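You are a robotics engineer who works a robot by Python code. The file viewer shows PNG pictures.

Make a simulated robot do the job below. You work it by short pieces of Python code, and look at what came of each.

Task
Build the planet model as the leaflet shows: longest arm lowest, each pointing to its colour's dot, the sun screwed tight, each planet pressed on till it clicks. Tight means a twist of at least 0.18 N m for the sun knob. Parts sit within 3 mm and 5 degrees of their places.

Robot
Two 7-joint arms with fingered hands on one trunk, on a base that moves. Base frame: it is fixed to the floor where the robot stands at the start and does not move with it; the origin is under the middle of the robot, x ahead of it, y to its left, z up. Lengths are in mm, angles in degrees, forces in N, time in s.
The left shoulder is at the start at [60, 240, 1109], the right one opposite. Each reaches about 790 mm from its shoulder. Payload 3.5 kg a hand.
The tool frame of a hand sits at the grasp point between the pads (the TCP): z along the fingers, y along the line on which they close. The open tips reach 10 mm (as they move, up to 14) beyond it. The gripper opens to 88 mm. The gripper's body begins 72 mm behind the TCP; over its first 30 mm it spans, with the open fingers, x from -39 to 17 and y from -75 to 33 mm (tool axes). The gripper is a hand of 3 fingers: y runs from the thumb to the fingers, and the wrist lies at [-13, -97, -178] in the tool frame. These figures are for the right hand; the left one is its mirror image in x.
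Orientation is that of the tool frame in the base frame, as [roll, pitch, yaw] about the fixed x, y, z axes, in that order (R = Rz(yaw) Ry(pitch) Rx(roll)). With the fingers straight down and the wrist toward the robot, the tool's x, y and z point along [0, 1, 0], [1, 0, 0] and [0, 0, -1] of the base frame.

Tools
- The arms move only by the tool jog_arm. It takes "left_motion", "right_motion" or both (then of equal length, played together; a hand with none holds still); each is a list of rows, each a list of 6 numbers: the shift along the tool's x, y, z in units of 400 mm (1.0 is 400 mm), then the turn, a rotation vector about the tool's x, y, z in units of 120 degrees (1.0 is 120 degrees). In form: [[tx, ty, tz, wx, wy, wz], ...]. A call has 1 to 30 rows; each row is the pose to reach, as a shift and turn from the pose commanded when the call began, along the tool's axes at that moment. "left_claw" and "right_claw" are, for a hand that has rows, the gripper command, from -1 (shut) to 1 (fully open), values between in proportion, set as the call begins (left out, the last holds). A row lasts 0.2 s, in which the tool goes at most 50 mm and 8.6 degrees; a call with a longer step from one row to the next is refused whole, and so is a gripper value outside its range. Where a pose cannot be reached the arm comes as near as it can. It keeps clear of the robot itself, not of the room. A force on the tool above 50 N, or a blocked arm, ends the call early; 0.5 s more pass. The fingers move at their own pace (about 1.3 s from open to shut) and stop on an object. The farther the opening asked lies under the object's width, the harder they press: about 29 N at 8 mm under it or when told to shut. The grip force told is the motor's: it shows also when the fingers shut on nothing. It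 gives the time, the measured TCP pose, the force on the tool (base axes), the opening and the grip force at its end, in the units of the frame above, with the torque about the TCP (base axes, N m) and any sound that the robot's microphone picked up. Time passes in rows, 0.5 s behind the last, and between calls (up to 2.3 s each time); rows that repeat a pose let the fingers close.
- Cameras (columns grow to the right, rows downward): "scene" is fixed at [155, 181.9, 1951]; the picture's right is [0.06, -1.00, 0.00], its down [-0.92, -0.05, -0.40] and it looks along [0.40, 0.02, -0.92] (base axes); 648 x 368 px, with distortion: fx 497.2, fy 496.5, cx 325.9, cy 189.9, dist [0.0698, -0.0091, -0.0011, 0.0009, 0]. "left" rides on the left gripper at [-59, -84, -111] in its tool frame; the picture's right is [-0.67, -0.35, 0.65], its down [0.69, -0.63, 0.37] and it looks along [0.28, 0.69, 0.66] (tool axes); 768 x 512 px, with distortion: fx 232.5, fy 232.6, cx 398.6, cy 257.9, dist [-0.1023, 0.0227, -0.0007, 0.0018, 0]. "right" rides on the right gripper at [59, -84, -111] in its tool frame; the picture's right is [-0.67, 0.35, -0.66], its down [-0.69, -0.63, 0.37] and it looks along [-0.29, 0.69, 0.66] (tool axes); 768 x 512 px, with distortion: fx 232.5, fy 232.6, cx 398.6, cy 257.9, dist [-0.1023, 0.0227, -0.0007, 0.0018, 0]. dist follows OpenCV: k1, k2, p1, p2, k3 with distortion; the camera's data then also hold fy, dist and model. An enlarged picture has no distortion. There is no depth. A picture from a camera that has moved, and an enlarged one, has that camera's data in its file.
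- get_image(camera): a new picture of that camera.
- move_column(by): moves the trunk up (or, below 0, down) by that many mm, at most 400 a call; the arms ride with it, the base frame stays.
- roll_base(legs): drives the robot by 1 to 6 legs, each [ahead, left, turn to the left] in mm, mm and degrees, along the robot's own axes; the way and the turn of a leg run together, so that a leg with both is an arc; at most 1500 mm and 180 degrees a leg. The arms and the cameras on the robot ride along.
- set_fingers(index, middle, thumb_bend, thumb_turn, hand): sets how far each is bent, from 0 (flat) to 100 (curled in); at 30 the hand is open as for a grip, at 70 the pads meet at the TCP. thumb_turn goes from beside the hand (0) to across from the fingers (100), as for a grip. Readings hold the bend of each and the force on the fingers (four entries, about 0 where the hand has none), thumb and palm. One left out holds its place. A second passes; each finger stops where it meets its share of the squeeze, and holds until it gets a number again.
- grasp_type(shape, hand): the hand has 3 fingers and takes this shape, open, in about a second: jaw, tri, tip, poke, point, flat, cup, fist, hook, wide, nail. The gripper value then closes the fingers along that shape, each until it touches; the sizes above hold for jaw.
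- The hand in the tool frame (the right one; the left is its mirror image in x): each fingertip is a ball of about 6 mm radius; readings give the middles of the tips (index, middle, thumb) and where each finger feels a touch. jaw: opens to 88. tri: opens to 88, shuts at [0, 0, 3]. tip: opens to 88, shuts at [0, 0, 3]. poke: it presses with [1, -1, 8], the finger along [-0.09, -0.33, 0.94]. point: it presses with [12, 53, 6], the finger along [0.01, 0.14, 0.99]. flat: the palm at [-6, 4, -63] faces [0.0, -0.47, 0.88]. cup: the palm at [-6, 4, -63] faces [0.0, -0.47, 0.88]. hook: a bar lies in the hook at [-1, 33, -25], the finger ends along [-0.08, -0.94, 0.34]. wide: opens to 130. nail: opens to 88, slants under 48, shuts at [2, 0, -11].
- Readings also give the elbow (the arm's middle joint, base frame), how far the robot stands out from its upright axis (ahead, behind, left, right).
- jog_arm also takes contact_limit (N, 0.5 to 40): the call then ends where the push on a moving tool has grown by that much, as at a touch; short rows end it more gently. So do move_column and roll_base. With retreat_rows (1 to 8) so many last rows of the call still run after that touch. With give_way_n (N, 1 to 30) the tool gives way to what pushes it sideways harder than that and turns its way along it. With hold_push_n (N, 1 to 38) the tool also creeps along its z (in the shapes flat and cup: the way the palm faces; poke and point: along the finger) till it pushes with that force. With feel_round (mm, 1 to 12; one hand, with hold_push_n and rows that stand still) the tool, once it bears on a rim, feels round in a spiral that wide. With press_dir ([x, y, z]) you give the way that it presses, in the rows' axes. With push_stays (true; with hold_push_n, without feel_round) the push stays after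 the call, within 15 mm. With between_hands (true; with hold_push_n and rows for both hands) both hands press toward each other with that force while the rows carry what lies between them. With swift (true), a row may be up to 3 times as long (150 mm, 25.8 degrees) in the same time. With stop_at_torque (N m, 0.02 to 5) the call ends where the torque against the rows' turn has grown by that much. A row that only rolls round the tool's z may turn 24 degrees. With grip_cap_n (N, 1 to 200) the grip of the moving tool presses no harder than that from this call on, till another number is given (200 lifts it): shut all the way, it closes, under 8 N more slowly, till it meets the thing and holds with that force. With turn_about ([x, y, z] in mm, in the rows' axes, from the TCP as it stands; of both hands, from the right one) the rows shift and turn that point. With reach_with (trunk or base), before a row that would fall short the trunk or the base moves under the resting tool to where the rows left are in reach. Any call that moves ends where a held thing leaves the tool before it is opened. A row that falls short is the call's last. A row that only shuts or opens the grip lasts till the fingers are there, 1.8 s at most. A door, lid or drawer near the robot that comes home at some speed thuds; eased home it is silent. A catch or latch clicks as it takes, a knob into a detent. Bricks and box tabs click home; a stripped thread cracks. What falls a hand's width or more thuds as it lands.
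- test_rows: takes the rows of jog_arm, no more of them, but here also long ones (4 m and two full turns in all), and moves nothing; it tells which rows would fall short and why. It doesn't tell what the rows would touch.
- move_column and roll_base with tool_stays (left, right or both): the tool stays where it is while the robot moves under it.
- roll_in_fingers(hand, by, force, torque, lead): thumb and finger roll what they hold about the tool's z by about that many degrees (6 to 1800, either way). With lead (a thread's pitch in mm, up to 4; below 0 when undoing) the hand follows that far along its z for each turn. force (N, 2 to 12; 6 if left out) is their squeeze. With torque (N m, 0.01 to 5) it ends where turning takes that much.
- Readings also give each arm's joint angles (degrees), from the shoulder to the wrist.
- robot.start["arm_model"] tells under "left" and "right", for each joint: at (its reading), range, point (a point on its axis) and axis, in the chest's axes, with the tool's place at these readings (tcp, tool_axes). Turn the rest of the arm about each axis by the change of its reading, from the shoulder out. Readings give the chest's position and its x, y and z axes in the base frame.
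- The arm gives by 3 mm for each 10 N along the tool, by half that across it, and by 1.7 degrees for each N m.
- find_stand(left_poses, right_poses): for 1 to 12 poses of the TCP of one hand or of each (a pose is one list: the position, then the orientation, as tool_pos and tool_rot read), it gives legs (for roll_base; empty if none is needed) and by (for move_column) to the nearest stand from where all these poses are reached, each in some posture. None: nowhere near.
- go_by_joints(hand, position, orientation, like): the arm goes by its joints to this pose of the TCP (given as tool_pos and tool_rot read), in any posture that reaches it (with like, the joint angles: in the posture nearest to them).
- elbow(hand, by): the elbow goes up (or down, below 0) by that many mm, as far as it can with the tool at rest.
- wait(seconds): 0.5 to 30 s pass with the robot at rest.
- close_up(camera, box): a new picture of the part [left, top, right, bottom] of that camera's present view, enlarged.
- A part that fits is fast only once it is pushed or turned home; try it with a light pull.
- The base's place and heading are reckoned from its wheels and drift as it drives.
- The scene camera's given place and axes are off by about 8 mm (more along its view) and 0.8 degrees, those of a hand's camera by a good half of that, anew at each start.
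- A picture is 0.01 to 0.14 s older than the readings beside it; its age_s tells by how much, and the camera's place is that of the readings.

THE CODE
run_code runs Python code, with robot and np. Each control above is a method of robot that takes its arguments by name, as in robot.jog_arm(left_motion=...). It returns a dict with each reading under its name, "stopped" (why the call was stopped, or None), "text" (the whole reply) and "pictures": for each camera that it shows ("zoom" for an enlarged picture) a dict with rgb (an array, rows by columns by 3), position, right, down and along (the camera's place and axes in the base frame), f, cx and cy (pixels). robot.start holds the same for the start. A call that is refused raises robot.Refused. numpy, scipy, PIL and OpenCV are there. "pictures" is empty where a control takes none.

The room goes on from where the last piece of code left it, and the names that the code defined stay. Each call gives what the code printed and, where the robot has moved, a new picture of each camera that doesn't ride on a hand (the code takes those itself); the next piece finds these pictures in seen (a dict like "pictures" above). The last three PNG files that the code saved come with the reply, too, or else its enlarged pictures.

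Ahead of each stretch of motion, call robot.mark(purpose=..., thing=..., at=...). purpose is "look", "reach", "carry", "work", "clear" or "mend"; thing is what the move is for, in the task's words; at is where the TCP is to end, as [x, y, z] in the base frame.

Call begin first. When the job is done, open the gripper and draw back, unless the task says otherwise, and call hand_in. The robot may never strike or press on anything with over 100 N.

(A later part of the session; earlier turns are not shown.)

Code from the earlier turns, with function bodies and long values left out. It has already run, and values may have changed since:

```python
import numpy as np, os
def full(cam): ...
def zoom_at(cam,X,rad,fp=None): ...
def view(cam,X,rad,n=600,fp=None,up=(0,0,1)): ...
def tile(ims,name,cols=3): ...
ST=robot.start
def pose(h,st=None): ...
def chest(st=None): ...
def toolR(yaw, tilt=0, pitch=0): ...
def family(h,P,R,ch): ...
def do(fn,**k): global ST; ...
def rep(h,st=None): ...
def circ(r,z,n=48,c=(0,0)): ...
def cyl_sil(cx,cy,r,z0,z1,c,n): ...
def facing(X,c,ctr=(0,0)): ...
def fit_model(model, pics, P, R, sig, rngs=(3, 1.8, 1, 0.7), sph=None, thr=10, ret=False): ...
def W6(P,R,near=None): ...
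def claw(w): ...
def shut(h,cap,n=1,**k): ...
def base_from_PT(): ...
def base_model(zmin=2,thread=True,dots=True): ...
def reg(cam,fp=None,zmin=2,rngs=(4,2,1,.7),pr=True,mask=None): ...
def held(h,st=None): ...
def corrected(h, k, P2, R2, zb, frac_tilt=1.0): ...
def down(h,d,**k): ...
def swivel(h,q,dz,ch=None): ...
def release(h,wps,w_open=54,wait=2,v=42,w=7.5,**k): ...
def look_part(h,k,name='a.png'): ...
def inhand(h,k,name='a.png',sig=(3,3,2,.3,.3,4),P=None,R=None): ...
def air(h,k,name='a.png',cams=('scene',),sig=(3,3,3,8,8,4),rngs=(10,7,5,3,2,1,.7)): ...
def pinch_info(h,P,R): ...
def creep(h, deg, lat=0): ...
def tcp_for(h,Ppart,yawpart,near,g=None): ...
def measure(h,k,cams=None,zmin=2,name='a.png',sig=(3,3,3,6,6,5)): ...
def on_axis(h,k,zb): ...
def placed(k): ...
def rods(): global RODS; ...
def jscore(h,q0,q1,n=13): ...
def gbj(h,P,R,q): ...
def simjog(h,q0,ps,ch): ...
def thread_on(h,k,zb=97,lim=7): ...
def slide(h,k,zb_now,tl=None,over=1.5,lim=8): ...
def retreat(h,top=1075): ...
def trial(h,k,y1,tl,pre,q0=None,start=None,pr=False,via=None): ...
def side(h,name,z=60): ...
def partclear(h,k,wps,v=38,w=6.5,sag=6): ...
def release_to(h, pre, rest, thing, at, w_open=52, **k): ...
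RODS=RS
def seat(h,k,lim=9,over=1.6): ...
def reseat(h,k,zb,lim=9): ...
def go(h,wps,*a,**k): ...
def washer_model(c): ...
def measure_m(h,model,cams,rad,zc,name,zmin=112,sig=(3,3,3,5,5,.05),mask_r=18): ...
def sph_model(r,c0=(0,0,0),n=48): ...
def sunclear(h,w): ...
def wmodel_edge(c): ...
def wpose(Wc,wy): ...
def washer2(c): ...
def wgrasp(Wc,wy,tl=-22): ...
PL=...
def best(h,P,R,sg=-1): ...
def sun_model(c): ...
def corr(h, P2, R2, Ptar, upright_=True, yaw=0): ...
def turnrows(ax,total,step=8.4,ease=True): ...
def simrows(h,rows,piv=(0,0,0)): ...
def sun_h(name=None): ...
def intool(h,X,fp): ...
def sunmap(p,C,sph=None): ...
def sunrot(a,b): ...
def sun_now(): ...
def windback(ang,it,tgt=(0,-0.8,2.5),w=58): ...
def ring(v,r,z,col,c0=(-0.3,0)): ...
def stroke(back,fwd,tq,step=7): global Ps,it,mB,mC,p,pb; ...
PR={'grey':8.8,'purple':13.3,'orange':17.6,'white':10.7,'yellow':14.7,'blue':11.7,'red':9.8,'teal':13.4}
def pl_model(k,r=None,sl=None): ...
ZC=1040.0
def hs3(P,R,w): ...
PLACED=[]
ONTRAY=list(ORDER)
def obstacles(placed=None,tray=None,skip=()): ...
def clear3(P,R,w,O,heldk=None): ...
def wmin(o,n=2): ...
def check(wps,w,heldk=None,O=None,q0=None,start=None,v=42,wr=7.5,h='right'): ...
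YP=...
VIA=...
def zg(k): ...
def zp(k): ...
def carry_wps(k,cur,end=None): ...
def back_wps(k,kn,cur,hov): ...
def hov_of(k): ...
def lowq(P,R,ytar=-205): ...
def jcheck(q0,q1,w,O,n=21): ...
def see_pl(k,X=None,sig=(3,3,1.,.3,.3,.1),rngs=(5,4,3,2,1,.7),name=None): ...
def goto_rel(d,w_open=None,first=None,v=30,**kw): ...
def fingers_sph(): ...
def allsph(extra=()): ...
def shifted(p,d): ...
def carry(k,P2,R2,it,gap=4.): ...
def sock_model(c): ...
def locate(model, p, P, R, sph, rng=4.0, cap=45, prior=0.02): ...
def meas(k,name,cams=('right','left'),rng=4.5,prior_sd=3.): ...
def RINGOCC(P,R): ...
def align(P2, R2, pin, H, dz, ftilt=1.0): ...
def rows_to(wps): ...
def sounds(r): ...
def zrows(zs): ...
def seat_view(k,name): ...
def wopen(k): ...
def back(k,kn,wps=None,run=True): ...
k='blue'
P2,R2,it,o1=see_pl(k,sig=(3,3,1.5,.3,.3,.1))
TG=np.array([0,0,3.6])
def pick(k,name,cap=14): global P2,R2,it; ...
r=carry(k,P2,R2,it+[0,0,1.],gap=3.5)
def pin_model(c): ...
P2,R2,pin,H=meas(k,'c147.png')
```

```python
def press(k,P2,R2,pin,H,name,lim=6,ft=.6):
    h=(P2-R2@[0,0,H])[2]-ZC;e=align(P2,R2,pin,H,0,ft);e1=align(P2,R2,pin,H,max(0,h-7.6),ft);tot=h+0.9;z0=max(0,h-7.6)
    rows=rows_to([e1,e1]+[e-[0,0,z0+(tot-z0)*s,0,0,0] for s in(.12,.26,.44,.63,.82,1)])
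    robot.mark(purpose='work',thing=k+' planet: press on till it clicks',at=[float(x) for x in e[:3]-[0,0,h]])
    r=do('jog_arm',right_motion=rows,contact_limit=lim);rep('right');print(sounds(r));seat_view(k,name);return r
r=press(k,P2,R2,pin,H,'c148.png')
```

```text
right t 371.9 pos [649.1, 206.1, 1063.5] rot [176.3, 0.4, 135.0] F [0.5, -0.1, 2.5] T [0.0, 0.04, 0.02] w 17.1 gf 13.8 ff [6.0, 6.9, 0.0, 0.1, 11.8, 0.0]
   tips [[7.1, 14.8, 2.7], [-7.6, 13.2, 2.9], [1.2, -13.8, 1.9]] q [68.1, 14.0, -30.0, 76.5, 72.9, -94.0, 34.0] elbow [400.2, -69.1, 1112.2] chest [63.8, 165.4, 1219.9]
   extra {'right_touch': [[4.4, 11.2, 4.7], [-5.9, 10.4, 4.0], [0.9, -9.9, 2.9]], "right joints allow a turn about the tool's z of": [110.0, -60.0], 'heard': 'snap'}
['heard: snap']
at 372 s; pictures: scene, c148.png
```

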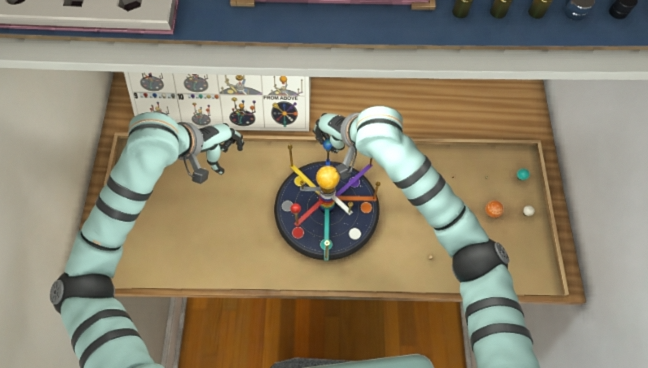

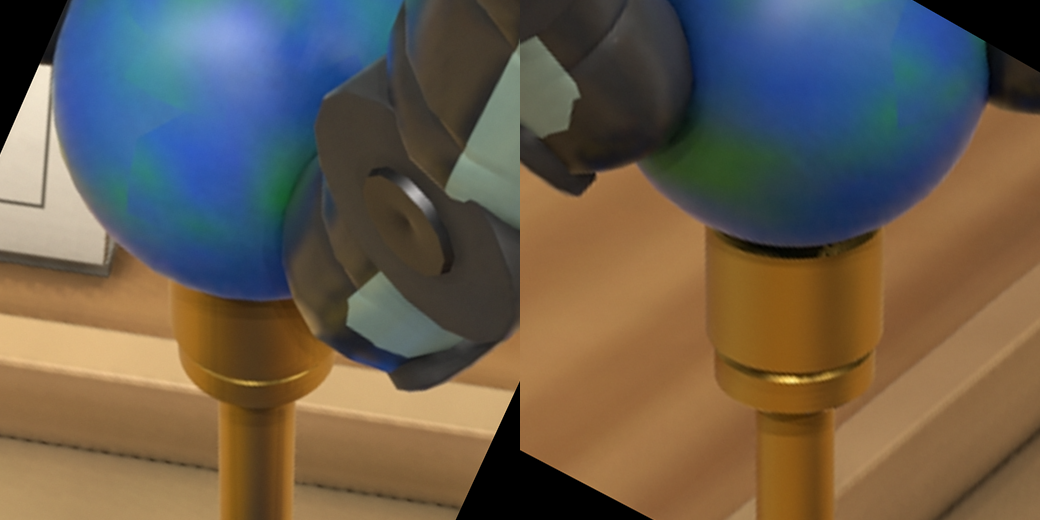

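```python
def pull(k,name,up=None):
    fz=ST['right_force'][2];up=up or float(np.clip(1.2+0.45*fz,1.4,3.2))
    r=do('jog_arm',right_motion=zrows([up*.6,up,up,up]));print('pull',round(up,1),'mean force',r.get('right_mean force'),sounds(r));seat_view(k,name);return r
r=pull(k,'c149.png')
PLACED.append('blue')
Pt,Rt=pose('right');cur=W6(Pt,Rt)
for yp in[(-10,-5),(0,0),(0,5),(10,110),(15,125)]:
    YP['white']=yp;hv=hov_of('white');print(yp)
    q,ep=back('blue','white',run=False)
    g=np.r_[PL['white'],zg('white'),hv[3:]];O=obstacles(tray=[x for x in ONTRAY if x!='white'],skip=('rwhite',))
    q,ep,d=check([g],35,None,O,q,ep);print('  down',d)
    q,ep,d=check(carry_wps('white',g),22,'white',O,q,ep);print('  carry',d)
    print('  open',wmin(clear3(np.r_[RODS['white'][:2],zp('white')],toolR(yp[1]),34,O)))
```

```text
pull 2.3 mean force [-1.74, 0.29, -1.35] []
(-10, -5)
{'n': 15, 'arm': -12, 'jm': 36, 'hand': 55, 'J6': 90, 'body': 280, 'obs': [('pblue', 7), ('twhite', 24), ('sun', 27)], 'E': [222, -296, 1044], 'q': [23, 50, -3, 97, 64, -90, 51]}
  down {'n': 3, 'arm': -5, 'jm': 46, 'hand': 55, 'J6': 84, 'body': 276, 'obs': [('tteal', 34), ('torange', 50), ('tpurple', 117)], 'E': [216, -288, 1031], 'q': [21, 47, -5, 95, 60, -85, 48]}
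  carry {'n': 14, 'arm': -7, 'jm': 14, 'hand': 55, 'J6': 85, 'body': 278, 'obs': [('sun', 17), ('torange', 36), ('tteal', 41)], 'E': [407, -111, 1137], 'q': [71, 24, -49, 110, 97, -149, 140]}
  open [('sun', 13), ('stack', 38)]
(0, 0)
{'n': 15, 'arm': -11, 'jm': 36, 'hand': 41, 'J6': 88, 'body': 280, 'obs': [('pblue', 7), ('twhite', 24), ('sun', 27)], 'E': [221, -293, 1040], 'q': [22, 49, 0, 95, 70, -88, 37]}
  down {'n': 3, 'arm': -3, 'jm': 49, 'hand': 41, 'J6': 83, 'body': 273, 'obs': [('tteal', 35), ('torange', 49), ('tpurple', 130)], 'E': [215, -285, 1027], 'q': [21, 46, -1, 93, 66, -83, 33]}
  carry {'n': 14, 'arm': -5, 'jm': 19, 'hand': 41, 'J6': 84, 'body': 275, 'obs': [('sun', 16), ('torange', 36), ('tteal', 42)], 'E': [404, -116, 1131], 'q': [70, 25, -47, 111, 93, -144, 130]}
  open [('sun', 11), ('stack', 37)]
(0, 5)
{'n': 15, 'arm': -11, 'jm': 36, 'hand': 41, 'J6': 88, 'body': 280, 'obs': [('pblue', 7), ('twhite', 24), ('sun', 27)], 'E': [221, -293, 1040], 'q': [22, 49, 0, 95, 70, -88, 37]}
  down {'n': 3, 'arm': -3, 'jm': 49, 'hand': 41, 'J6': 83, 'body': 273, 'obs': [('tteal', 35), ('torange', 49), ('tpurple', 130)], 'E': [215, -285, 1027], 'q': [21, 46, -1, 93, 66, -83, 33]}
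  carry {'n': 14, 'arm': -6, 'jm': 20, 'hand': 41, 'J6': 84, 'body': 275, 'obs': [('sun', 14), ('torange', 36), ('tteal', 42)], 'E': [400, -120, 1122], 'q': [68, 25, -45, 112, 90, -140, 121]}
  open [('sun', 9), ('stack', 36)]
(10, 110)
{'n': 15, 'arm': -9, 'jm': 36, 'hand': 24, 'J6': 88, 'body': 280, 'obs': [('pblue', 7), ('twhite', 24), ('sun', 27)], 'E': [224, -291, 1039], 'q': [23, 48, 3, 92, 76, -88, 23]}
  down {'n': 3, 'arm': -2, 'jm': 52, 'hand': 24, 'J6': 83, 'body': 272, 'obs': [('tteal', 34), ('torange', 45), ('tpurple', 126)], 'E': [218, -281, 1025], 'q': [21, 45, 2, 89, 73, -83, 19]}
  carry {'n': 17, 'arm': -7, 'jm': 32, 'hand': 24, 'J6': 84, 'body': 274, 'obs': [('sun', 21), ('torange', 38), ('tteal', 42)], 'E': [399, -117, 1120], 'q': [66, 23, -30, 84, 129, -121, -6]}
  open [('sun', 19), ('stack', 41)]
(15, 125)
{'n': 15, 'arm': -10, 'jm': 36, 'hand': 16, 'J6': 88, 'body': 280, 'obs': [('pblue', 7), ('twhite', 24), ('sun', 27)], 'E': [227, -289, 1039], 'q': [23, 47, 4, 90, 80, -89, 16]}
  down {'n': 3, 'arm': -10, 'jm': 54, 'hand': 16, 'J6': 84, 'body': 272, 'obs': [('tteal', 34), ('torange', 42), ('tpurple', 124)], 'E': [221, -280, 1025], 'q': [22, 45, 3, 88, 76, -84, 12]}
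  carry {'n': 18, 'arm': -10, 'jm': 21, 'hand': 16, 'J6': 85, 'body': 274, 'obs': [('sun', 27), ('torange', 39), ('tteal', 42)], 'E': [407, -101, 1136], 'q': [70, 21, -33, 76, 140, -129, -15]}
  open [('sun', 27), ('rorange', 41)]
at 373 s; pictures: scene, c149.png
```

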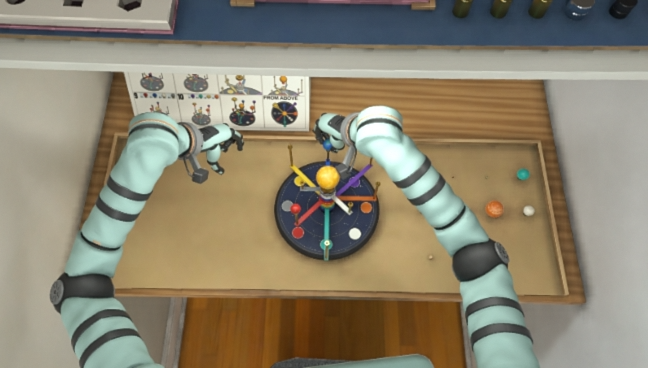

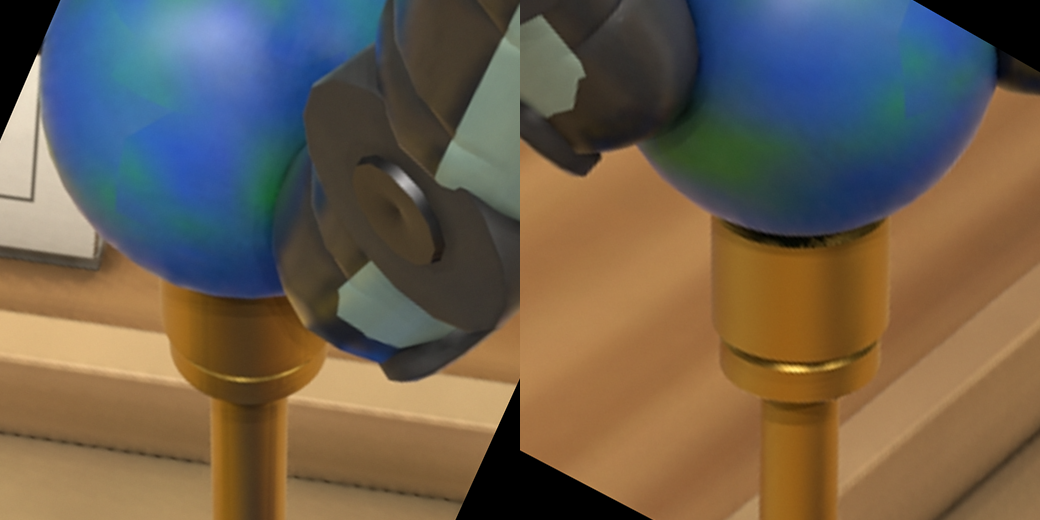

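```python
top=[cur+[0,0,26,0,0,0],np.r_[652,170,1104,36,0,0],np.r_[640,90,1092,26,0,0]]
O1=obstacles(skip=('rblue',));q1,ep1,d=check(top,36,None,O1);print(d)
for yp in[(-10,0),(-20,0),(-10,-8)]:
    YP['white']=yp;hv=hov_of('white');hv[2]+=8;f=family('right',hv[:3],toolR(*hv[3:]),chest())[-1]
    for i in np.where((f['E'][:,2]<1100)&(f['E'][:,1]<-200)&(f['E'][:,1]>-265)&(f['sc']>0))[0]:
        q=f['q'][i];print(yp,q.round(),f['E'][i].round(),jcheck(q1,q,36,O1))
        g=np.r_[PL['white'],zg('white'),hv[3:]];O=obstacles(tray=[x for x in ONTRAY if x!='white'],skip=('rwhite',))
        q,ep,d1=check([g],35,None,O,q,(hv[:3],toolR(*hv[3:])))
        q,ep,d=check(carry_wps('white',g),22,'white',O,q,ep);print('      ',d1['arm'],d)
```

```text
{'n': 6, 'arm': 28, 'jm': 36, 'hand': 55, 'J6': 94, 'body': 280, 'obs': [('pblue', 7), ('sun', 27), ('rpurple', 38)], 'E': [393, -142, 1116], 'q': [64, 27, -26, 91, 80, -111, 58]}
(-10, 0) [  23.   40.    6.   98.   62. -100.   47.] [ 232. -263. 1015.] {'dev': 32, 'arm': 25, 'hand': 42, 'obs': [('torange', 29), ('twhite', 31), ('rpurple', 33)], 'zmin': 953}
       26 {'n': 14, 'arm': 27, 'jm': 6, 'hand': 55, 'J6': 92, 'body': 253, 'obs': [('sun', 16), ('torange', 36), ('tteal', 41)], 'E': [392, -96, 1097], 'q': [64, 19, -40, 111, 94, -155, 131]}
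(-10, 0) [  25.   34.   12.   98.   59. -104.   42.] [ 240. -236.  998.] {'dev': 33, 'arm': 31, 'hand': 42, 'obs': [('twhite', 31), ('torange', 32), ('rpurple', 34)], 'zmin': 953}
       31 {'n': 14, 'arm': 31, 'jm': -21, 'hand': 55, 'J6': 96, 'body': 93, 'obs': [('sun', 16), ('torange', 36), ('tteal', 41)], 'E': [289, 62, 1016], 'q': [45, -20, -12, 110, 42, -157, 83]}
(-10, 0) [  26.   27.   18.   98.   55. -108.   38.] [ 250. -207.  985.] {'dev': 36, 'arm': 31, 'hand': 42, 'obs': [('twhite', 31), ('rpurple', 36), ('torange', 37)], 'zmin': 953}
       31 {'n': 14, 'arm': 31, 'jm': -2, 'hand': 55, 'J6': 100, 'body': 87, 'obs': [('sun', 16), ('torange', 36), ('tteal', 41)], 'E': [287, 65, 1016], 'q': [45, -21, -12, 110, 40, -156, 81]}
(-20, 0) [  24.   37.    6.   99.   56. -105.   58.] [ 238. -250. 1007.] {'dev': 33, 'arm': 38, 'hand': 42, 'obs': [('torange', 29), ('twhite', 31), ('rpurple', 34)], 'zmin': 953}
       39 {'n': 14, 'arm': 41, 'jm': -5, 'hand': 65, 'J6': 97, 'body': 229, 'obs': [('sun', 16), ('torange', 36), ('tteal', 42)], 'E': [392, -95, 1097], 'q': [64, 19, -40, 111, 94, -155, 131]}
(-20, 0) [  25.   30.   12.   99.   52. -109.   52.] [ 246. -221.  991.] {'dev': 35, 'arm': 40, 'hand': 42, 'obs': [('twhite', 31), ('torange', 33), ('rpurple', 35)], 'zmin': 953}
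       48 {'n': 14, 'arm': 38, 'jm': -3, 'hand': 65, 'J6': 100, 'body': 88, 'obs': [('sun', 16), ('torange', 36), ('tteal', 42)], 'E': [288, 64, 1016], 'q': [45, -21, -12, 110, 41, -156, 82]}
(-10, -8) [  23.   40.    6.   98.   62. -100.   47.] [ 232. -263. 1015.] {'dev': 32, 'arm': 25, 'hand': 42, 'obs': [('torange', 29), ('twhite', 31), ('rpurple', 33)], 'zmin': 953}
       26 {'n': 14, 'arm': 27, 'jm': 3, 'hand': 55, 'J6': 92, 'body': 253, 'obs': [('sun', 19), ('torange', 36), ('tteal', 41)], 'E': [406, -103, 1132], 'q': [70, 22, -48, 109, 101, -156, 147]}
(-10, -8) [  25.   34.   12.   98.   59. -104.   42.] [ 240. -236.  998.] {'dev': 33, 'arm': 31, 'hand': 42, 'obs': [('twhite', 31), ('torange', 32), ('rpurple', 34)], 'zmin': 953}
       31 {'n': 14, 'arm': 31, 'jm': -9, 'hand': 55, 'J6': 96, 'body': 86, 'obs': [('sun', 19), ('torange', 36), ('tteal', 41)], 'E': [284, 73, 1020], 'q': [46, -23, -13, 108, 35, -158, 88]}
(-10, -8) [  26.   27.   18.   98.   55. -108.   38.] [ 250. -207.  985.] {'dev': 36, 'arm': 31, 'hand': 42, 'obs': [('twhite', 31), ('rpurple', 36), ('torange', 37)], 'zmin': 953}
       31 {'n': 14, 'arm': 31, 'jm': -2, 'hand': 55, 'J6': 100, 'body': 82, 'obs': [('sun', 19), ('torange', 36), ('tteal', 41)], 'E': [283, 75, 1020], 'q': [46, -23, -12, 108, 34, -157, 87]}
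at 373 s; pictures: none, as the robot has not moved
```

```python
for yp in[(-12,100),(-12,115),(-12,130)]:
    YP['white']=yp;hv=hov_of('white');hv[2]+=8;f=family('right',hv[:3],toolR(*hv[3:]),chest())[-1]
    for i in np.where((f['E'][:,2]<1100)&(f['E'][:,1]<-200)&(f['E'][:,1]>-250)&(f['sc']>0))[0]:
        q=f['q'][i];print(yp,q.round(),f['E'][i].round(),jcheck(q1,q,36,O1))
        g=np.r_[PL['white'],zg('white'),hv[3:]];O=obstacles(tray=[x for x in ONTRAY if x!='white'],skip=('rwhite',))
        q,ep,d1=check([g],35,None,O,q,(hv[:3],toolR(*hv[3:])))
        q,ep,d=check(carry_wps('white',g),22,'white',O,q,ep);print('      ',d1['arm'],d)
        c2=np.r_[RODS['white'][:2],zp('white'),yp[1],0,0]
        q,ep,d=check(back_wps('white','grey',c2,hov_of('grey')),35,None,obstacles(PLACED+['white'],skip=('rwhite','twhite')),q,(c2[:3],toolR(*c2[3:])));print('   back',d)
```

```text
(-12, 100) [  25.   33.   12.   98.   57. -105.   44.] [ 241. -233.  996.] {'dev': 33, 'arm': 34, 'hand': 42, 'obs': [('twhite', 31), ('torange', 32), ('rpurple', 34)], 'zmin': 953}
       34 {'n': 19, 'arm': 34, 'jm': 31, 'hand': 57, 'J6': 97, 'body': 234, 'obs': [('sun', 17), ('torange', 39), ('tteal', 41)], 'E': [384, -90, 1081], 'q': [60, 15, -18, 89, 121, -132, 9]}
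   back {'n': 15, 'arm': 39, 'jm': 31, 'hand': 66, 'J6': 105, 'body': 224, 'obs': [('pwhite', 7), ('sun', 15), ('tgrey', 24)], 'E': [271, -178, 984], 'q': [30, 25, -14, 108, 58, -106, 49]}
(-12, 100) [  26.   26.   18.   98.   53. -109.   39.] [ 251. -204.  984.] {'dev': 36, 'arm': 34, 'hand': 42, 'obs': [('twhite', 31), ('rpurple', 36), ('torange', 37)], 'zmin': 953}
       34 {'n': 19, 'arm': 34, 'jm': 22, 'hand': 57, 'J6': 100, 'body': 217, 'obs': [('sun', 17), ('torange', 39), ('tteal', 41)], 'E': [379, -69, 1070], 'q': [59, 10, -13, 89, 122, -142, 14]}
   back {'n': 15, 'arm': 39, 'jm': 22, 'hand': 66, 'J6': 109, 'body': 196, 'obs': [('pwhite', 7), ('sun', 15), ('tgrey', 24)], 'E': [265, -147, 969], 'q': [29, 17, -8, 108, 55, -110, 44]}
(-12, 115) [  25.   33.   12.   98.   57. -105.   44.] [ 241. -233.  996.] {'dev': 33, 'arm': 34, 'hand': 42, 'obs': [('twhite', 31), ('torange', 32), ('rpurple', 34)], 'zmin': 953}
       34 {'n': 20, 'arm': 34, 'jm': 26, 'hand': 57, 'J6': 97, 'body': 234, 'obs': [('sun', 23), ('torange', 40), ('tteal', 42)], 'E': [395, -84, 1101], 'q': [64, 15, -21, 81, 132, -138, -1]}
   back {'n': 17, 'arm': 38, 'jm': 26, 'hand': 65, 'J6': 105, 'body': 226, 'obs': [('pwhite', 7), ('sun', 22), ('tgrey', 24)], 'E': [271, -181, 985], 'q': [30, 25, -15, 108, 59, -106, 50]}
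(-12, 115) [  26.   26.   18.   98.   53. -109.   39.] [ 251. -204.  984.] {'dev': 36, 'arm': 34, 'hand': 42, 'obs': [('twhite', 31), ('rpurple', 36), ('torange', 37)], 'zmin': 953}
       34 {'n': 20, 'arm': 34, 'jm': 18, 'hand': 57, 'J6': 100, 'body': 217, 'obs': [('sun', 23), ('torange', 40), ('tteal', 42)], 'E': [390, -70, 1092], 'q': [63, 12, -16, 81, 133, -146, 4]}
   back {'n': 17, 'arm': 38, 'jm': 18, 'hand': 65, 'J6': 109, 'body': 199, 'obs': [('pwhite', 7), ('sun', 22), ('tgrey', 24)], 'E': [265, -150, 970], 'q': [29, 18, -9, 108, 56, -110, 45]}
(-12, 130) [  25.   33.   12.   98.   57. -105.   44.] [ 241. -233.  996.] {'dev': 33, 'arm': 34, 'hand': 42, 'obs': [('twhite', 31), ('torange', 32), ('rpurple', 34)], 'zmin': 953}
       34 {'n': 22, 'arm': 34, 'jm': 16, 'hand': 57, 'J6': 97, 'body': 234, 'obs': [('sun', 28), ('torange', 42), ('tteal', 42)], 'E': [404, -76, 1124], 'q': [69, 15, -25, 73, 144, -145, -9]}
   back {'n': 19, 'arm': 38, 'jm': 19, 'hand': 65, 'J6': 105, 'body': 228, 'obs': [('pwhite', 7), ('tgrey', 24), ('sun', 29)], 'E': [272, -182, 986], 'q': [31, 26, -15, 108, 59, -105, 50]}
(-12, 130) [  26.   26.   18.   98.   53. -109.   39.] [ 251. -204.  984.] {'dev': 36, 'arm': 34, 'hand': 42, 'obs': [('twhite', 31), ('rpurple', 36), ('torange', 37)], 'zmin': 953}
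       34 {'n': 22, 'arm': 34, 'jm': 12, 'hand': 57, 'J6': 100, 'body': 217, 'obs': [('sun', 28), ('torange', 42), ('tteal', 42)], 'E': [402, -67, 1116], 'q': [68, 13, -22, 73, 146, -151, -4]}
   back {'n': 19, 'arm': 38, 'jm': 12, 'hand': 65, 'J6': 109, 'body': 201, 'obs': [('pwhite', 7), ('tgrey', 24), ('sun', 29)], 'E': [266, -152, 971], 'q': [29, 19, -9, 108, 56, -109, 45]}
at 373 s; pictures: none, as the robot has not moved
```

```python
YP['white']=(-12,100);k='white';hv=hov_of(k);hv[2]+=6
Pt,Rt=pose('right');cur=W6(Pt,Rt);top[0]=cur+[0,0,26,0,0,0]
robot.mark(purpose='clear',thing='blue planet',at=[640.,90.,1092.])
r=release('right',top,w_open=36,wait=2);rep('right');print(sounds(r))
f=family('right',hv[:3],toolR(*hv[3:]),chest())[-1];ok=np.where((f['E'][:,2]<1100)&(f['sc']>0))[0];i=ok[np.argsort(np.abs(f['E'][ok,1]+222))[:2]];qs=f['q'][i].mean(0)
jc=jcheck(np.array(ST['right_joint angles']),qs,36,obstacles());print(qs.round(),jc);assert r['stopped'] is None and jc['arm']>25 and jc['obs'][0][1]>20
robot.mark(purpose='reach',thing='white planet',at=[float(PL[k][0]),float(PL[k][1]),float(zg(k))])
r=gbj('right',hv[:3],toolR(*hv[3:]),qs)
P2,R2,it,o1=see_pl(k,sig=(3,3,1.5,.3,.3,.1))
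tile([o1,view('left',np.r_[RODS['blue'][:2],1050],25,520)],'c152.png')
```

```text
right t 375.8 pos [640.5, 89.2, 1091.6] rot [179.8, 0.1, 116.0] F [0.0, 0.0, -0.6] T [0.0, -0.02, 0.04] w 37.0 gf 0.1 ff [0.1, 0.0, 0.0, 0.1, 0.0, 0.0]
   tips [[6.9, 23.0, 2.9], [-7.7, 23.8, 2.7], [0.0, -25.0, 2.2]] q [63.7, 27.0, -25.8, 91.5, 79.9, -112.4, 58.4] elbow [390.0, -139.8, 1113.4] chest [63.9, 165.0, 1220.3]
   extra {"right joints allow a turn about the tool's z of": [110.0, -90.0]}
[]
[  25.   29.   15.   98.   55. -106.   42.] {'dev': 35, 'arm': 34, 'hand': 41, 'obs': [('twhite', 29), ('torange', 34), ('rpurple', 39)], 'zmin': 952}
right t 377.9 pos [591.5, -250.3, 951.0] rot [-179.7, 0.0, 78.1] F [-0.3, 0.2, 1.0] T [-0.01, -0.01, 0.01] w 37.0 gf 0.0 ff [0.1, 0.0, 0.0, 0.1, 0.0, 0.0]
   tips [[6.9, 23.0, 2.9], [-7.7, 23.8, 2.7], [0.6, -25.2, 2.4]] q [25.2, 30.0, 14.8, 98.7, 55.9, -107.2, 42.3] elbow [244.8, -221.9, 990.4] chest [62.9, 162.6, 1220.9]
   asked [  25.   29.   15.   98.   55. -106.   42.] [576.0, 251.0, 514.0, 463.0]
white [ 590.04 -246.3   914.84] tilt [0.01 0.09] [(53, 53)] sd [0.27 0.27 0.59] in tool [ 4.28 -2.22 37.73] cam [  58.53  -87.74 -118.5 ]
at 378 s; pictures: scene, c152.png
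```

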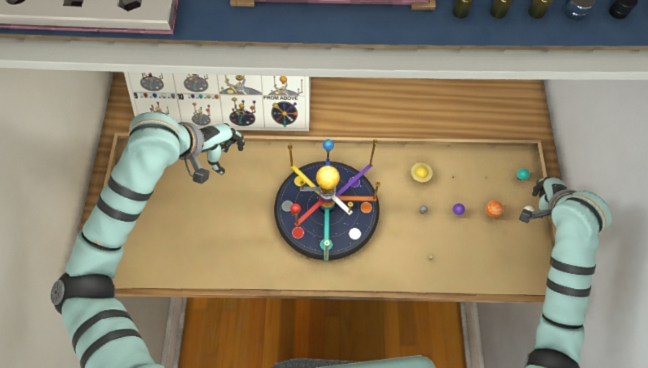

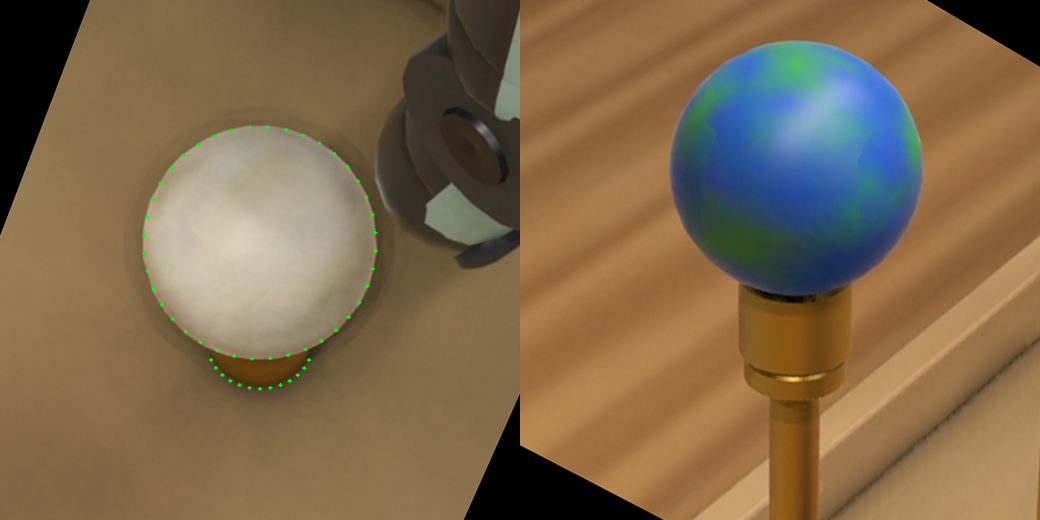

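```python
def fit_r(k,X0):
    fp=full('right');p=zoom_at('right',X0-[0,0,3],PR[k]+16,fp)
    C,_,info,sd=fit_model(sph_model(PR[k]),[p],X0,np.eye(3),[10,10,10,.1,.1,.1],rngs=(3,2,1,.7));o=fp['position'];Pt,Rt=pose('right')
    s=(o[2]-896.0)/(o[2]-C[2]+PR[k]);print('radius',PR[k],'->',PR[k]*s,info);return PR[k]*s,o+(C-o)*s
rr,C=fit_r(k,P2);print(C)
ps_=zoom_at('scene',np.r_[PL[k],908],30)
PR[k]=11.45
P2,R2,it,o1=see_pl(k,C,sig=(3,3,1.5,.3,.3,.1),rngs=(3,2,1,.7))
assert abs(P2[2]-907.5)<2.5
r=pick(k,'c153.png')
```

```text
radius 10.95 -> 11.565012664126236 [(48, 48)]
[ 593.44 -249.62  907.57]
white [ 592.8  -248.96  908.99] tilt [-0.   -0.04] [(53, 52)] sd [0.23 0.23 0.5 ] in tool [ 2.25  1.06 43.56] cam [  58.53  -87.74 -118.5 ]
white [ 592.83 -249.69  908.81] tilt [ 0.05 -0.  ] [(57, 56)] sd [0.22 0.24 0.38] in tool [-1.29 -0.73  2.65] cam [  57.87  -86.05 -116.11]
centre by [-1.29 -0.73 -0.95]
right t 380.6 pos [591.8, -248.9, 913.5] rot [-179.7, 0.0, 78.1] F [1.2, 0.5, 1.6] T [-0.01, -0.01, -0.01] w 16.2 gf 14.2 ff [0.9, 1.1, 0.1, 0.1, 1.5, 0.1]
   tips [[6.8, 13.3, 3.2], [-7.8, 12.9, 3.6], [0.1, -16.9, 1.4]] q [22.3, 28.8, 12.8, 95.7, 51.0, -98.3, 38.4] elbow [229.9, -216.9, 980.1] chest [63.0, 162.7, 1221.0]
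   extra {'left_mean force': [-0.03, 0.03, 0.26], 'right_mean force': [0.52, 0.1, 0.42], 'right_touch': [[5.4, 9.4, 5.1], [-4.4, 8.7, 4.9], [0.4, -10.4, 4.5]], "right joints allow a turn about the tool's z of": [130.0, -110.0]}
white [ 593.32 -248.79  908.88] tilt [-1.08  0.32] [(41, 41)] sd [0.34 0.3  0.5 ] in tool [ 0.26 -1.17  4.48] cam [  59.36  -85.24 -116.82]
at 381 s; pictures: scene, c153.png
```

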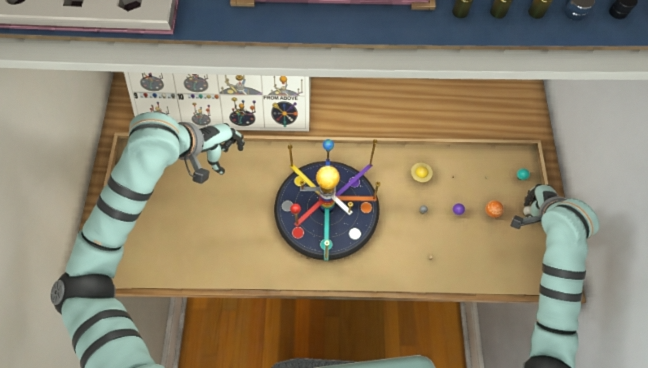

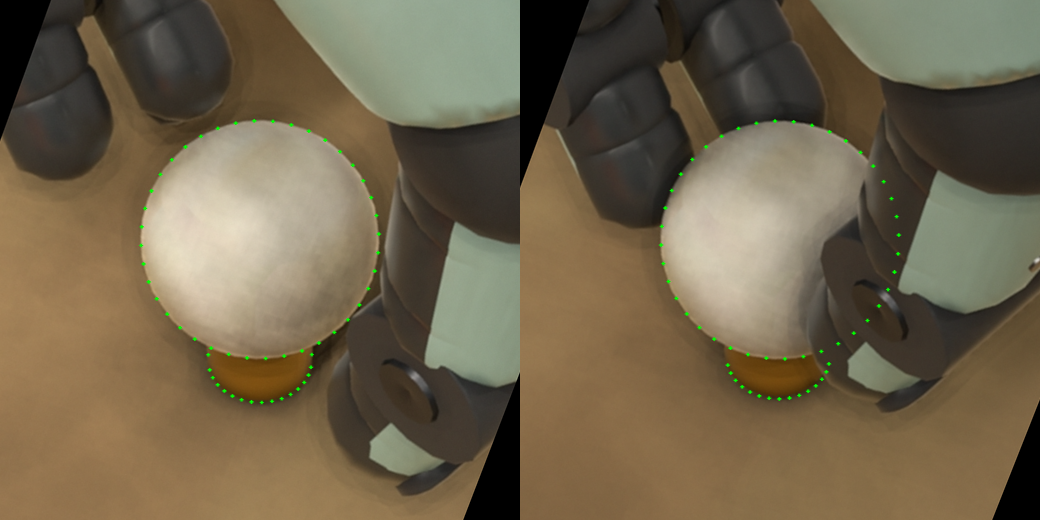

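```python
r=do('wait',seconds=0.5);rep('right')
P2,R2,it,o2=see_pl(k,P2,sig=(2,2,1,3,3,.1),rngs=(3,2,1,.7))
ff=ST['right_finger forces']
if ff[4]>7 and min(ff[0],ff[1])>2.5:
    r=carry(k,P2,R2,it+[0,0,1.5],gap=4.5)
    if r['stopped'] is None: P2,R2,pin,H=meas(k,'c154.png',cams=('right','left','scene'))
```

```text
right t 381.1 pos [591.4, -249.0, 913.5] rot [-179.7, 0.0, 78.1] F [-0.6, -0.3, 1.2] T [0.02, -0.02, -0.01] w 15.2 gf 14.1 ff [5.0, 6.4, 0.1, 0.0, 11.1, 0.0]
   tips [[7.9, 12.2, 2.6], [-6.5, 12.4, 3.2], [-0.6, -14.4, 2.6]] q [22.3, 28.8, 12.8, 95.7, 51.0, -98.4, 38.4] elbow [227.2, -217.5, 979.0] chest [62.7, 162.6, 1221.0]
   extra {'left_mean force': [0.02, 0.06, -0.13], 'right_mean force': [0.64, 0.57, 0.74], 'right_touch': [[6.1, 9.2, 3.4], [-6.4, 8.9, 4.7], [-0.3, -9.5, 2.8]]}
white [ 593.91 -248.89  908.73] tilt [ 0.61 -0.39] [(48, 44)] sd [0.33 0.29 0.49] in tool [ 0.56 -0.22  4.63] cam [  59.27  -85.22 -116.82]
[ 529.11  156.02 1076.59  100.     -0.26   -0.37] {'n': 19, 'arm': 35, 'jm': 27, 'hand': 58, 'J6': 99, 'body': 226, 'obs': [('sun', 18), ('torange', 38), ('tteal', 41)], 'E': [381, -80, 1077], 'q': [60, 12, -16, 88, 121, -136, 11]}
right t 386.0 pos [530.1, 156.2, 1074.6] rot [179.7, 0.6, -170.0] F [0.3, 0.4, 0.1] T [0.02, 0.01, -0.02] w 14.3 gf 14.5 ff [5.3, 6.0, 0.0, 0.0, 10.2, 0.0]
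   tips [[6.8, 12.9, 2.8], [-6.5, 11.1, 2.4], [-0.6, -14.4, 2.6]] q [59.6, 13.1, -16.2, 89.4, 121.0, -135.6, 11.0] elbow [380.1, -83.8, 1075.9] chest [65.0, 164.4, 1219.2]
   extra {'right_touch': [[6.5, 9.4, 4.7], [-6.1, 7.8, 4.5], [-0.1, -10.0, 2.4]], "right joints allow a turn about the tool's z of": [130.0, -50.0]}
  right scores sphere 0.93 38 socket 0.83 18 pin 0.83 72 pin d [0.2 1.1 0.8]
  left scores sphere 0.93 13 socket 0.85 29 pin 0.7 82 pin d [ 0.4  0.6 -1. ]
  scene scores sphere 0.96 32 socket 0.97 7 pin 0.64 60 pin d [0.3 0.1 0.1]
white socket off [ 0.18 -0.62] above collar 8.22 centre off [ 0.66 -0.57] tilt [1.4 0.1] resid [-0.2  0.   0.2  0.1 -0.1  0.2  0.   0.1  0.1  0.1 -0.1 -1. ]
  in tool [0.66 0.14 6.18]
at 386 s; pictures: scene, c154.png
```

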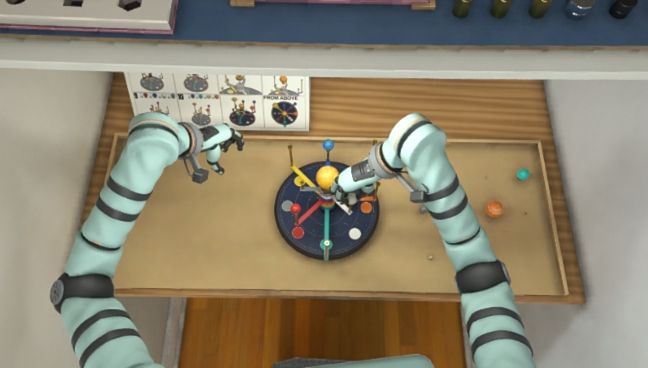

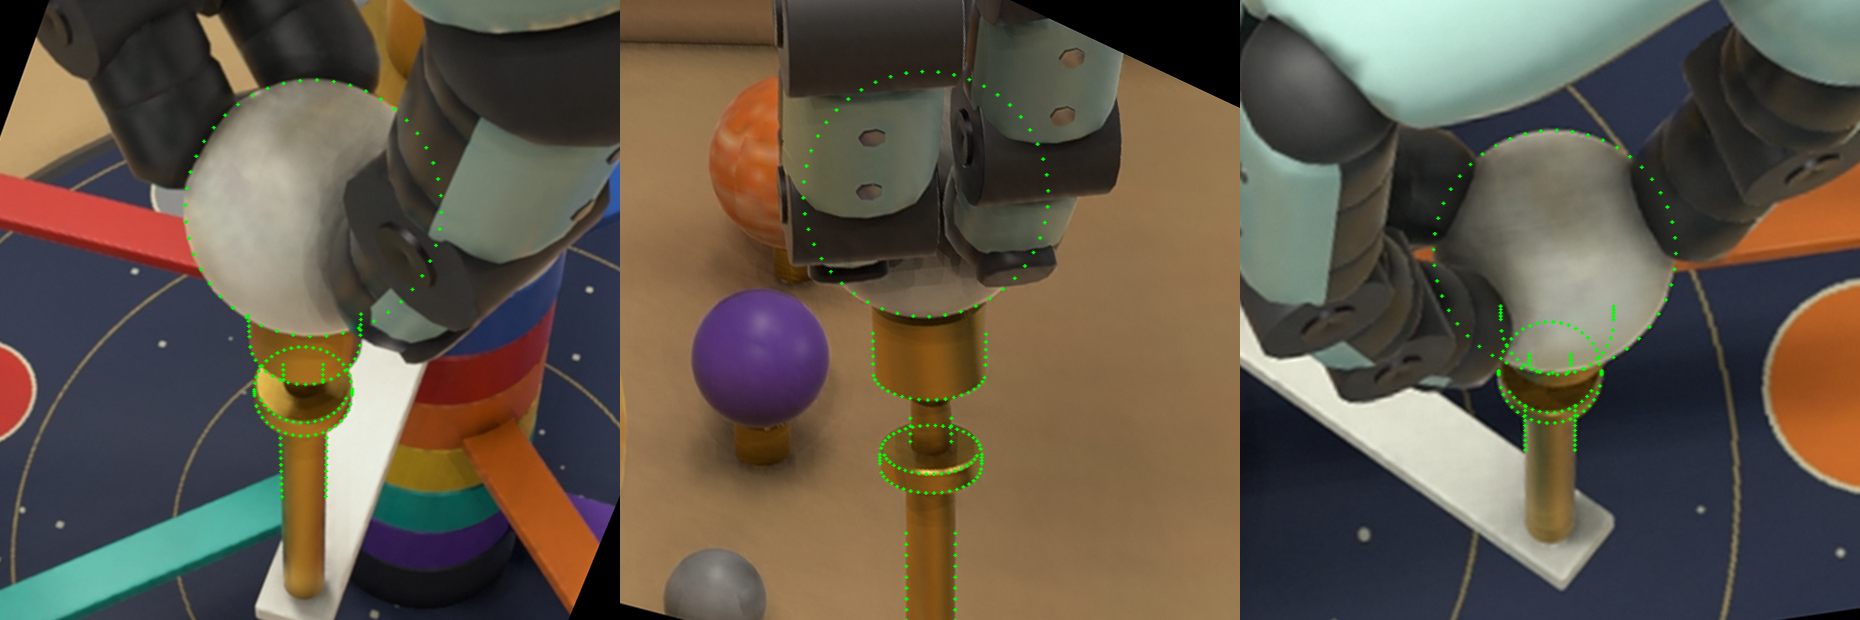

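```python
r=press(k,P2,R2,pin,H,'c155a.png')
if 'snap' in str(r.get('heard')): r=pull(k,'c155b.png')
```

```text
right t 388.0 pos [529.7, 156.8, 1066.8] rot [-180.0, 1.3, -170.0] F [-0.7, -1.0, 1.6] T [0.02, 0.02, 0.01] w 13.4 gf 13.4 ff [5.2, 5.5, 0.1, 0.0, 11.5, 0.1]
   tips [[8.1, 11.0, 2.8], [-7.8, 11.3, 2.4], [-1.1, -13.8, 1.7]] q [58.6, 14.3, -18.1, 90.6, 118.7, -131.7, 8.0] elbow [378.3, -91.2, 1075.9] chest [62.9, 164.4, 1219.6]
   extra {'right_touch': [[6.1, 7.2, 4.3], [-7.4, 7.6, 3.8], [-1.3, -10.2, 2.5]], "right joints allow a turn about the tool's z of": [100.0, -60.0], 'heard': 'snap'}
['heard: snap']
pull 1.9 mean force [-0.28, 0.09, -0.13] []
at 389 s; pictures: scene, c155a.png, c155b.png
```

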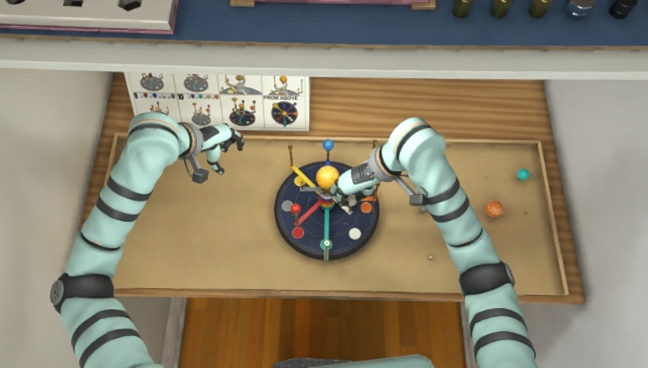

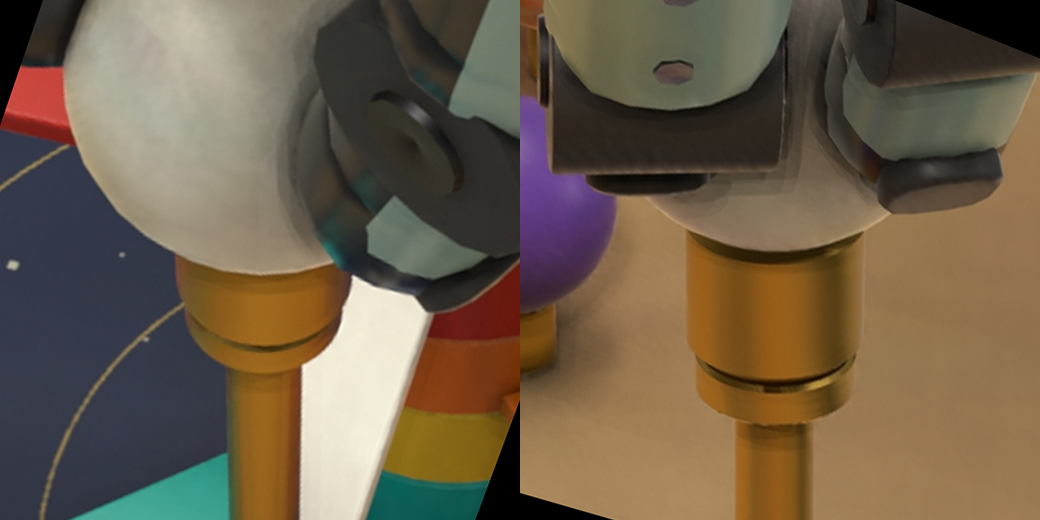

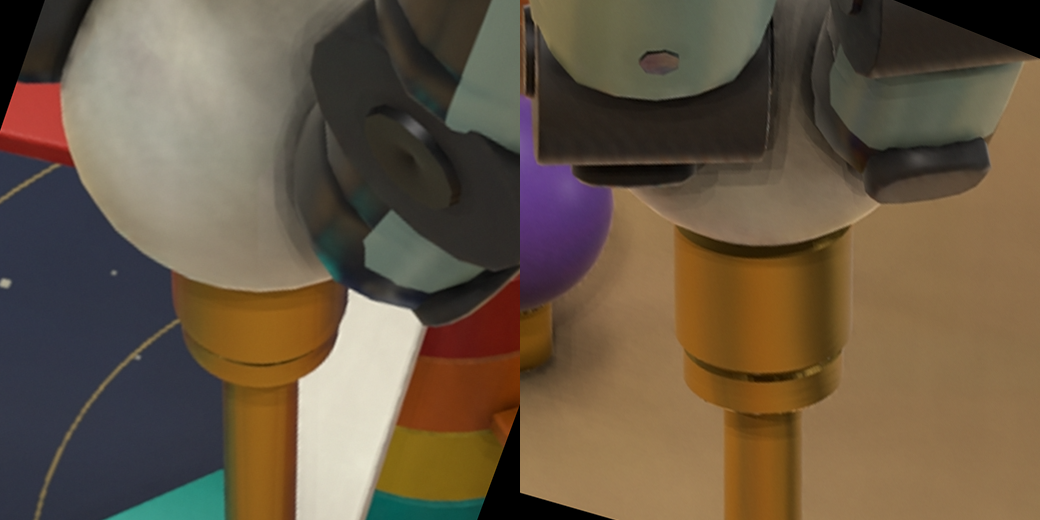

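```python
r=pull(k,'c156.png',1.8);rep('right')
PLACED.append('white')
Pt,Rt=pose('right');cur=W6(Pt,Rt)
for via,yp in [([[560,50,1070],[560,150,1128],[566,225,1122]],(15,10)),([[620,30,1060],[640,130,1112],[628,225,1116],[595,258,1098]],(15,10)),([[590,40,1075],[575,150,1132],[572,235,1130]],(15,12)),([[540,40,1075],[500,150,1116],[520,230,1118],[548,256,1100]],(20,15))]:
    VIA['grey']=via;YP['grey']=yp;hv=hov_of('grey')
    q,ep=back('white','grey',run=False)
    g=np.r_[PL['grey'],zg('grey'),hv[3:]];O=obstacles(tray=[x for x in ONTRAY if x!='grey'],skip=('rgrey',))
    q,ep,d=check([g],31,None,O,q,ep)
    q,ep,d=check(carry_wps('grey',g),18,'grey',O,q,ep);print('  carry',d)
```

```text
pull 1.8 mean force [0.91, 0.26, -3.24] []
right t 389.8 pos [529.8, 157.3, 1068.8] rot [-180.0, 1.3, -170.0] F [1.1, 0.3, -3.1] T [-0.01, 0.04, -0.02] w 12.8 gf 14.0 ff [4.4, 6.0, 0.1, 0.0, 9.7, 0.1]
   tips [[8.1, 11.0, 2.8], [-8.3, 11.5, 3.7], [-1.6, -13.3, 2.2]] q [58.9, 14.6, -18.3, 90.8, 119.0, -131.6, 8.4] elbow [379.5, -92.7, 1075.2] chest [64.3, 163.5, 1218.6]
   extra {'left_mean force': [-0.04, 0.07, 0.24], 'right_mean force': [0.91, 0.26, -3.24], 'right_touch': [[5.9, 8.5, 3.5], [-5.5, 7.9, 5.3], [-1.3, -9.8, 4.3]], "right joints allow a turn about the tool's z of": [100.0, -50.0]}
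{'n': 15, 'arm': 36, 'jm': 32, 'hand': 63, 'J6': 106, 'body': 226, 'obs': [('pwhite', 7), ('sun', 15), ('tgrey', 24)], 'E': [273, -181, 984], 'q': [31, 25, -15, 108, 59, -106, 50]}
  carry {'n': 13, 'arm': 36, 'jm': 10, 'hand': 63, 'J6': 100, 'body': 218, 'obs': [('sun', 5), ('tyellow', 31), ('pred', 32)], 'E': [388, -3, 1104], 'q': [69, 1, -37, 86, 66, -130, 97]}
{'n': 15, 'arm': 36, 'jm': 32, 'hand': 63, 'J6': 106, 'body': 226, 'obs': [('pwhite', 7), ('sun', 15), ('tgrey', 24)], 'E': [273, -181, 984], 'q': [31, 25, -15, 108, 59, -106, 50]}
  carry {'n': 13, 'arm': 17, 'jm': 19, 'hand': 43, 'J6': 100, 'body': 213, 'obs': [('sun', 20), ('pblue', 24), ('tyellow', 31)], 'E': [373, 16, 1087], 'q': [66, -4, -31, 86, 59, -133, 92]}
{'n': 15, 'arm': 36, 'jm': 32, 'hand': 63, 'J6': 106, 'body': 226, 'obs': [('pwhite', 7), ('sun', 15), ('tgrey', 24)], 'E': [273, -181, 984], 'q': [31, 25, -15, 108, 59, -106, 50]}
  carry {'n': 13, 'arm': 25, 'jm': 14, 'hand': 52, 'J6': 100, 'body': 218, 'obs': [('sun', 12), ('tyellow', 31), ('pred', 32)], 'E': [387, -4, 1102], 'q': [69, 1, -36, 87, 65, -129, 94]}
{'n': 15, 'arm': 36, 'jm': 32, 'hand': 63, 'J6': 105, 'body': 222, 'obs': [('pwhite', 7), ('sun', 15), ('tgrey', 24)], 'E': [271, -178, 981], 'q': [30, 24, -13, 107, 61, -105, 43]}
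  carry {'n': 14, 'arm': 45, 'jm': 14, 'hand': 90, 'J6': 100, 'body': 213, 'obs': [('sun', 20), ('pwhite', 29), ('pred', 29)], 'E': [394, -16, 1111], 'q': [70, 4, -39, 87, 68, -125, 92]}
at 390 s; pictures: scene, c156.png
```

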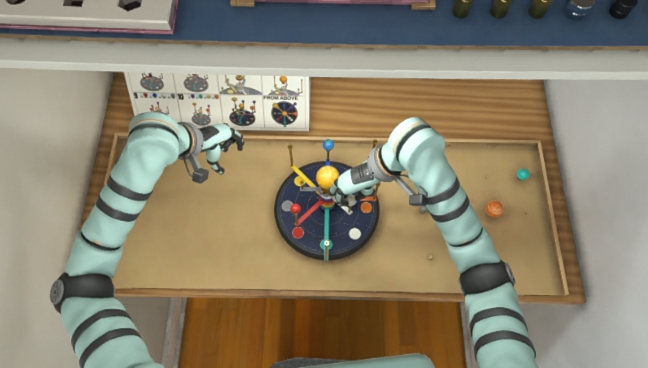

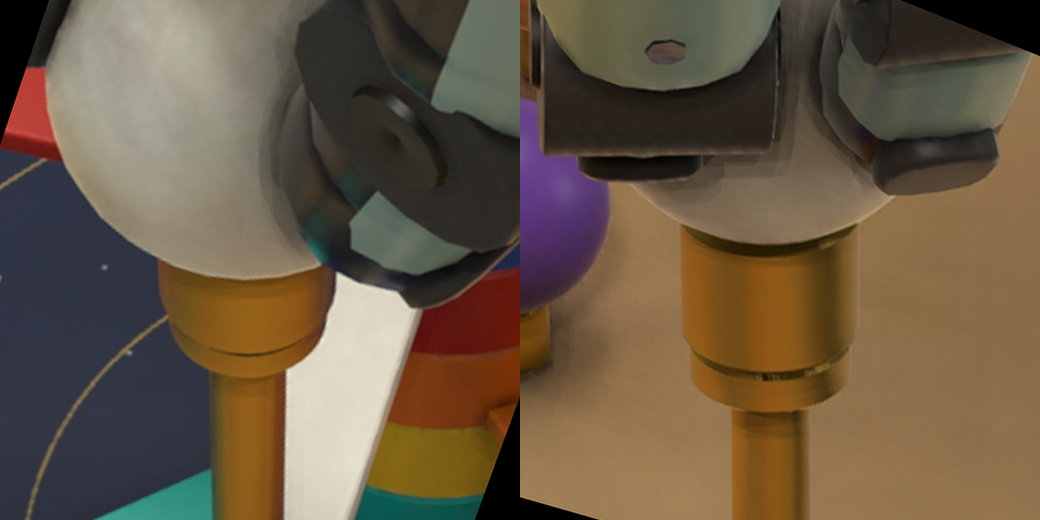

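```python
YP['grey']=(20,20)
r=back('white','grey');k='grey'
assert r['stopped'] is None
P2,R2,it,o1=see_pl(k,sig=(3,3,1.5,.3,.3,.1));rr,C=fit_r(k,P2)
tile([o1,view('left',np.r_[RODS['white'][:2],1050],25,520)],'c157a.png')
if abs(rr-PR[k])<.2: r=pick(k,'c157b.png')
```

```text
{'n': 15, 'arm': 36, 'jm': 32, 'hand': 63, 'J6': 105, 'body': 222, 'obs': [('pwhite', 7), ('sun', 15), ('tgrey', 24)], 'E': [271, -178, 981], 'q': [30, 24, -13, 107, 61, -105, 43]}
right t 394.7 pos [578.6, -14.3, 940.6] rot [-179.8, -0.4, 110.0] F [0.2, -0.3, -1.0] T [0.0, 0.0, -0.03] w 35.6 gf 0.0 ff [0.0, 0.0, 0.1, 0.1, 0.0, 0.0]
   tips [[8.1, 23.9, 3.0], [-8.5, 23.9, 3.2], [0.3, -23.8, 2.7]] q [29.9, 24.8, -12.5, 107.9, 62.0, -105.4, 43.5] elbow [265.2, -180.2, 985.0] chest [62.0, 163.5, 1218.3]
   extra {"right joints allow a turn about the tool's z of": [90.0, -270.0]}
[]
grey [581.44 -15.36 905.77] tilt [ 0.04 -0.07] [(56, 55)] sd [0.44 0.12 0.65] in tool [-1.26  2.89 35.41] cam [  58.25  -88.36 -117.55]
radius 8.95 -> 8.973474602719017 [(47, 46)]
grey [582.69 -15.71 905.19] tilt [ 0.06 -0.04] [(61, 60)] sd [0.41 0.12 0.49] in tool [ 0.17 -0.67  3.31] cam [  57.4   -85.78 -115.67]
centre by [ 0.17 -0.67 -0.29]
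right t 397.8 pos [582.4, -15.5, 911.0] rot [-179.8, -0.4, 110.0] F [-0.5, -0.3, 0.3] T [0.01, 0.01, -0.01] w 9.2 gf 10.2 ff [4.6, 4.8, 0.1, 0.1, 10.0, 0.0]
   tips [[6.4, 9.7, 3.1], [-7.3, 11.3, 3.0], [0.0, -10.9, 2.2]] q [27.6, 24.2, -13.9, 104.7, 57.4, -98.3, 39.0] elbow [257.0, -177.6, 975.0] chest [61.9, 163.5, 1218.3]
   extra {'left_mean force': [-0.22, -0.18, 0.01], 'right_mean force': [-0.62, -0.1, 0.78], 'right_touch': [[6.3, 7.7, 4.1], [-4.5, 8.1, 3.8], [0.0, -7.4, 3.2]], "right joints allow a turn about the tool's z of": [80.0, -270.0]}
grey [583.6  -16.08 906.52] tilt [ 1.68 -0.27] [(44, 36)] sd [0.57 0.13 0.66] in tool [-0.27  1.75  5.37] cam [  58.48  -88.7  -117.85]
at 398 s; pictures: scene, c157a.png, c157b.png
```

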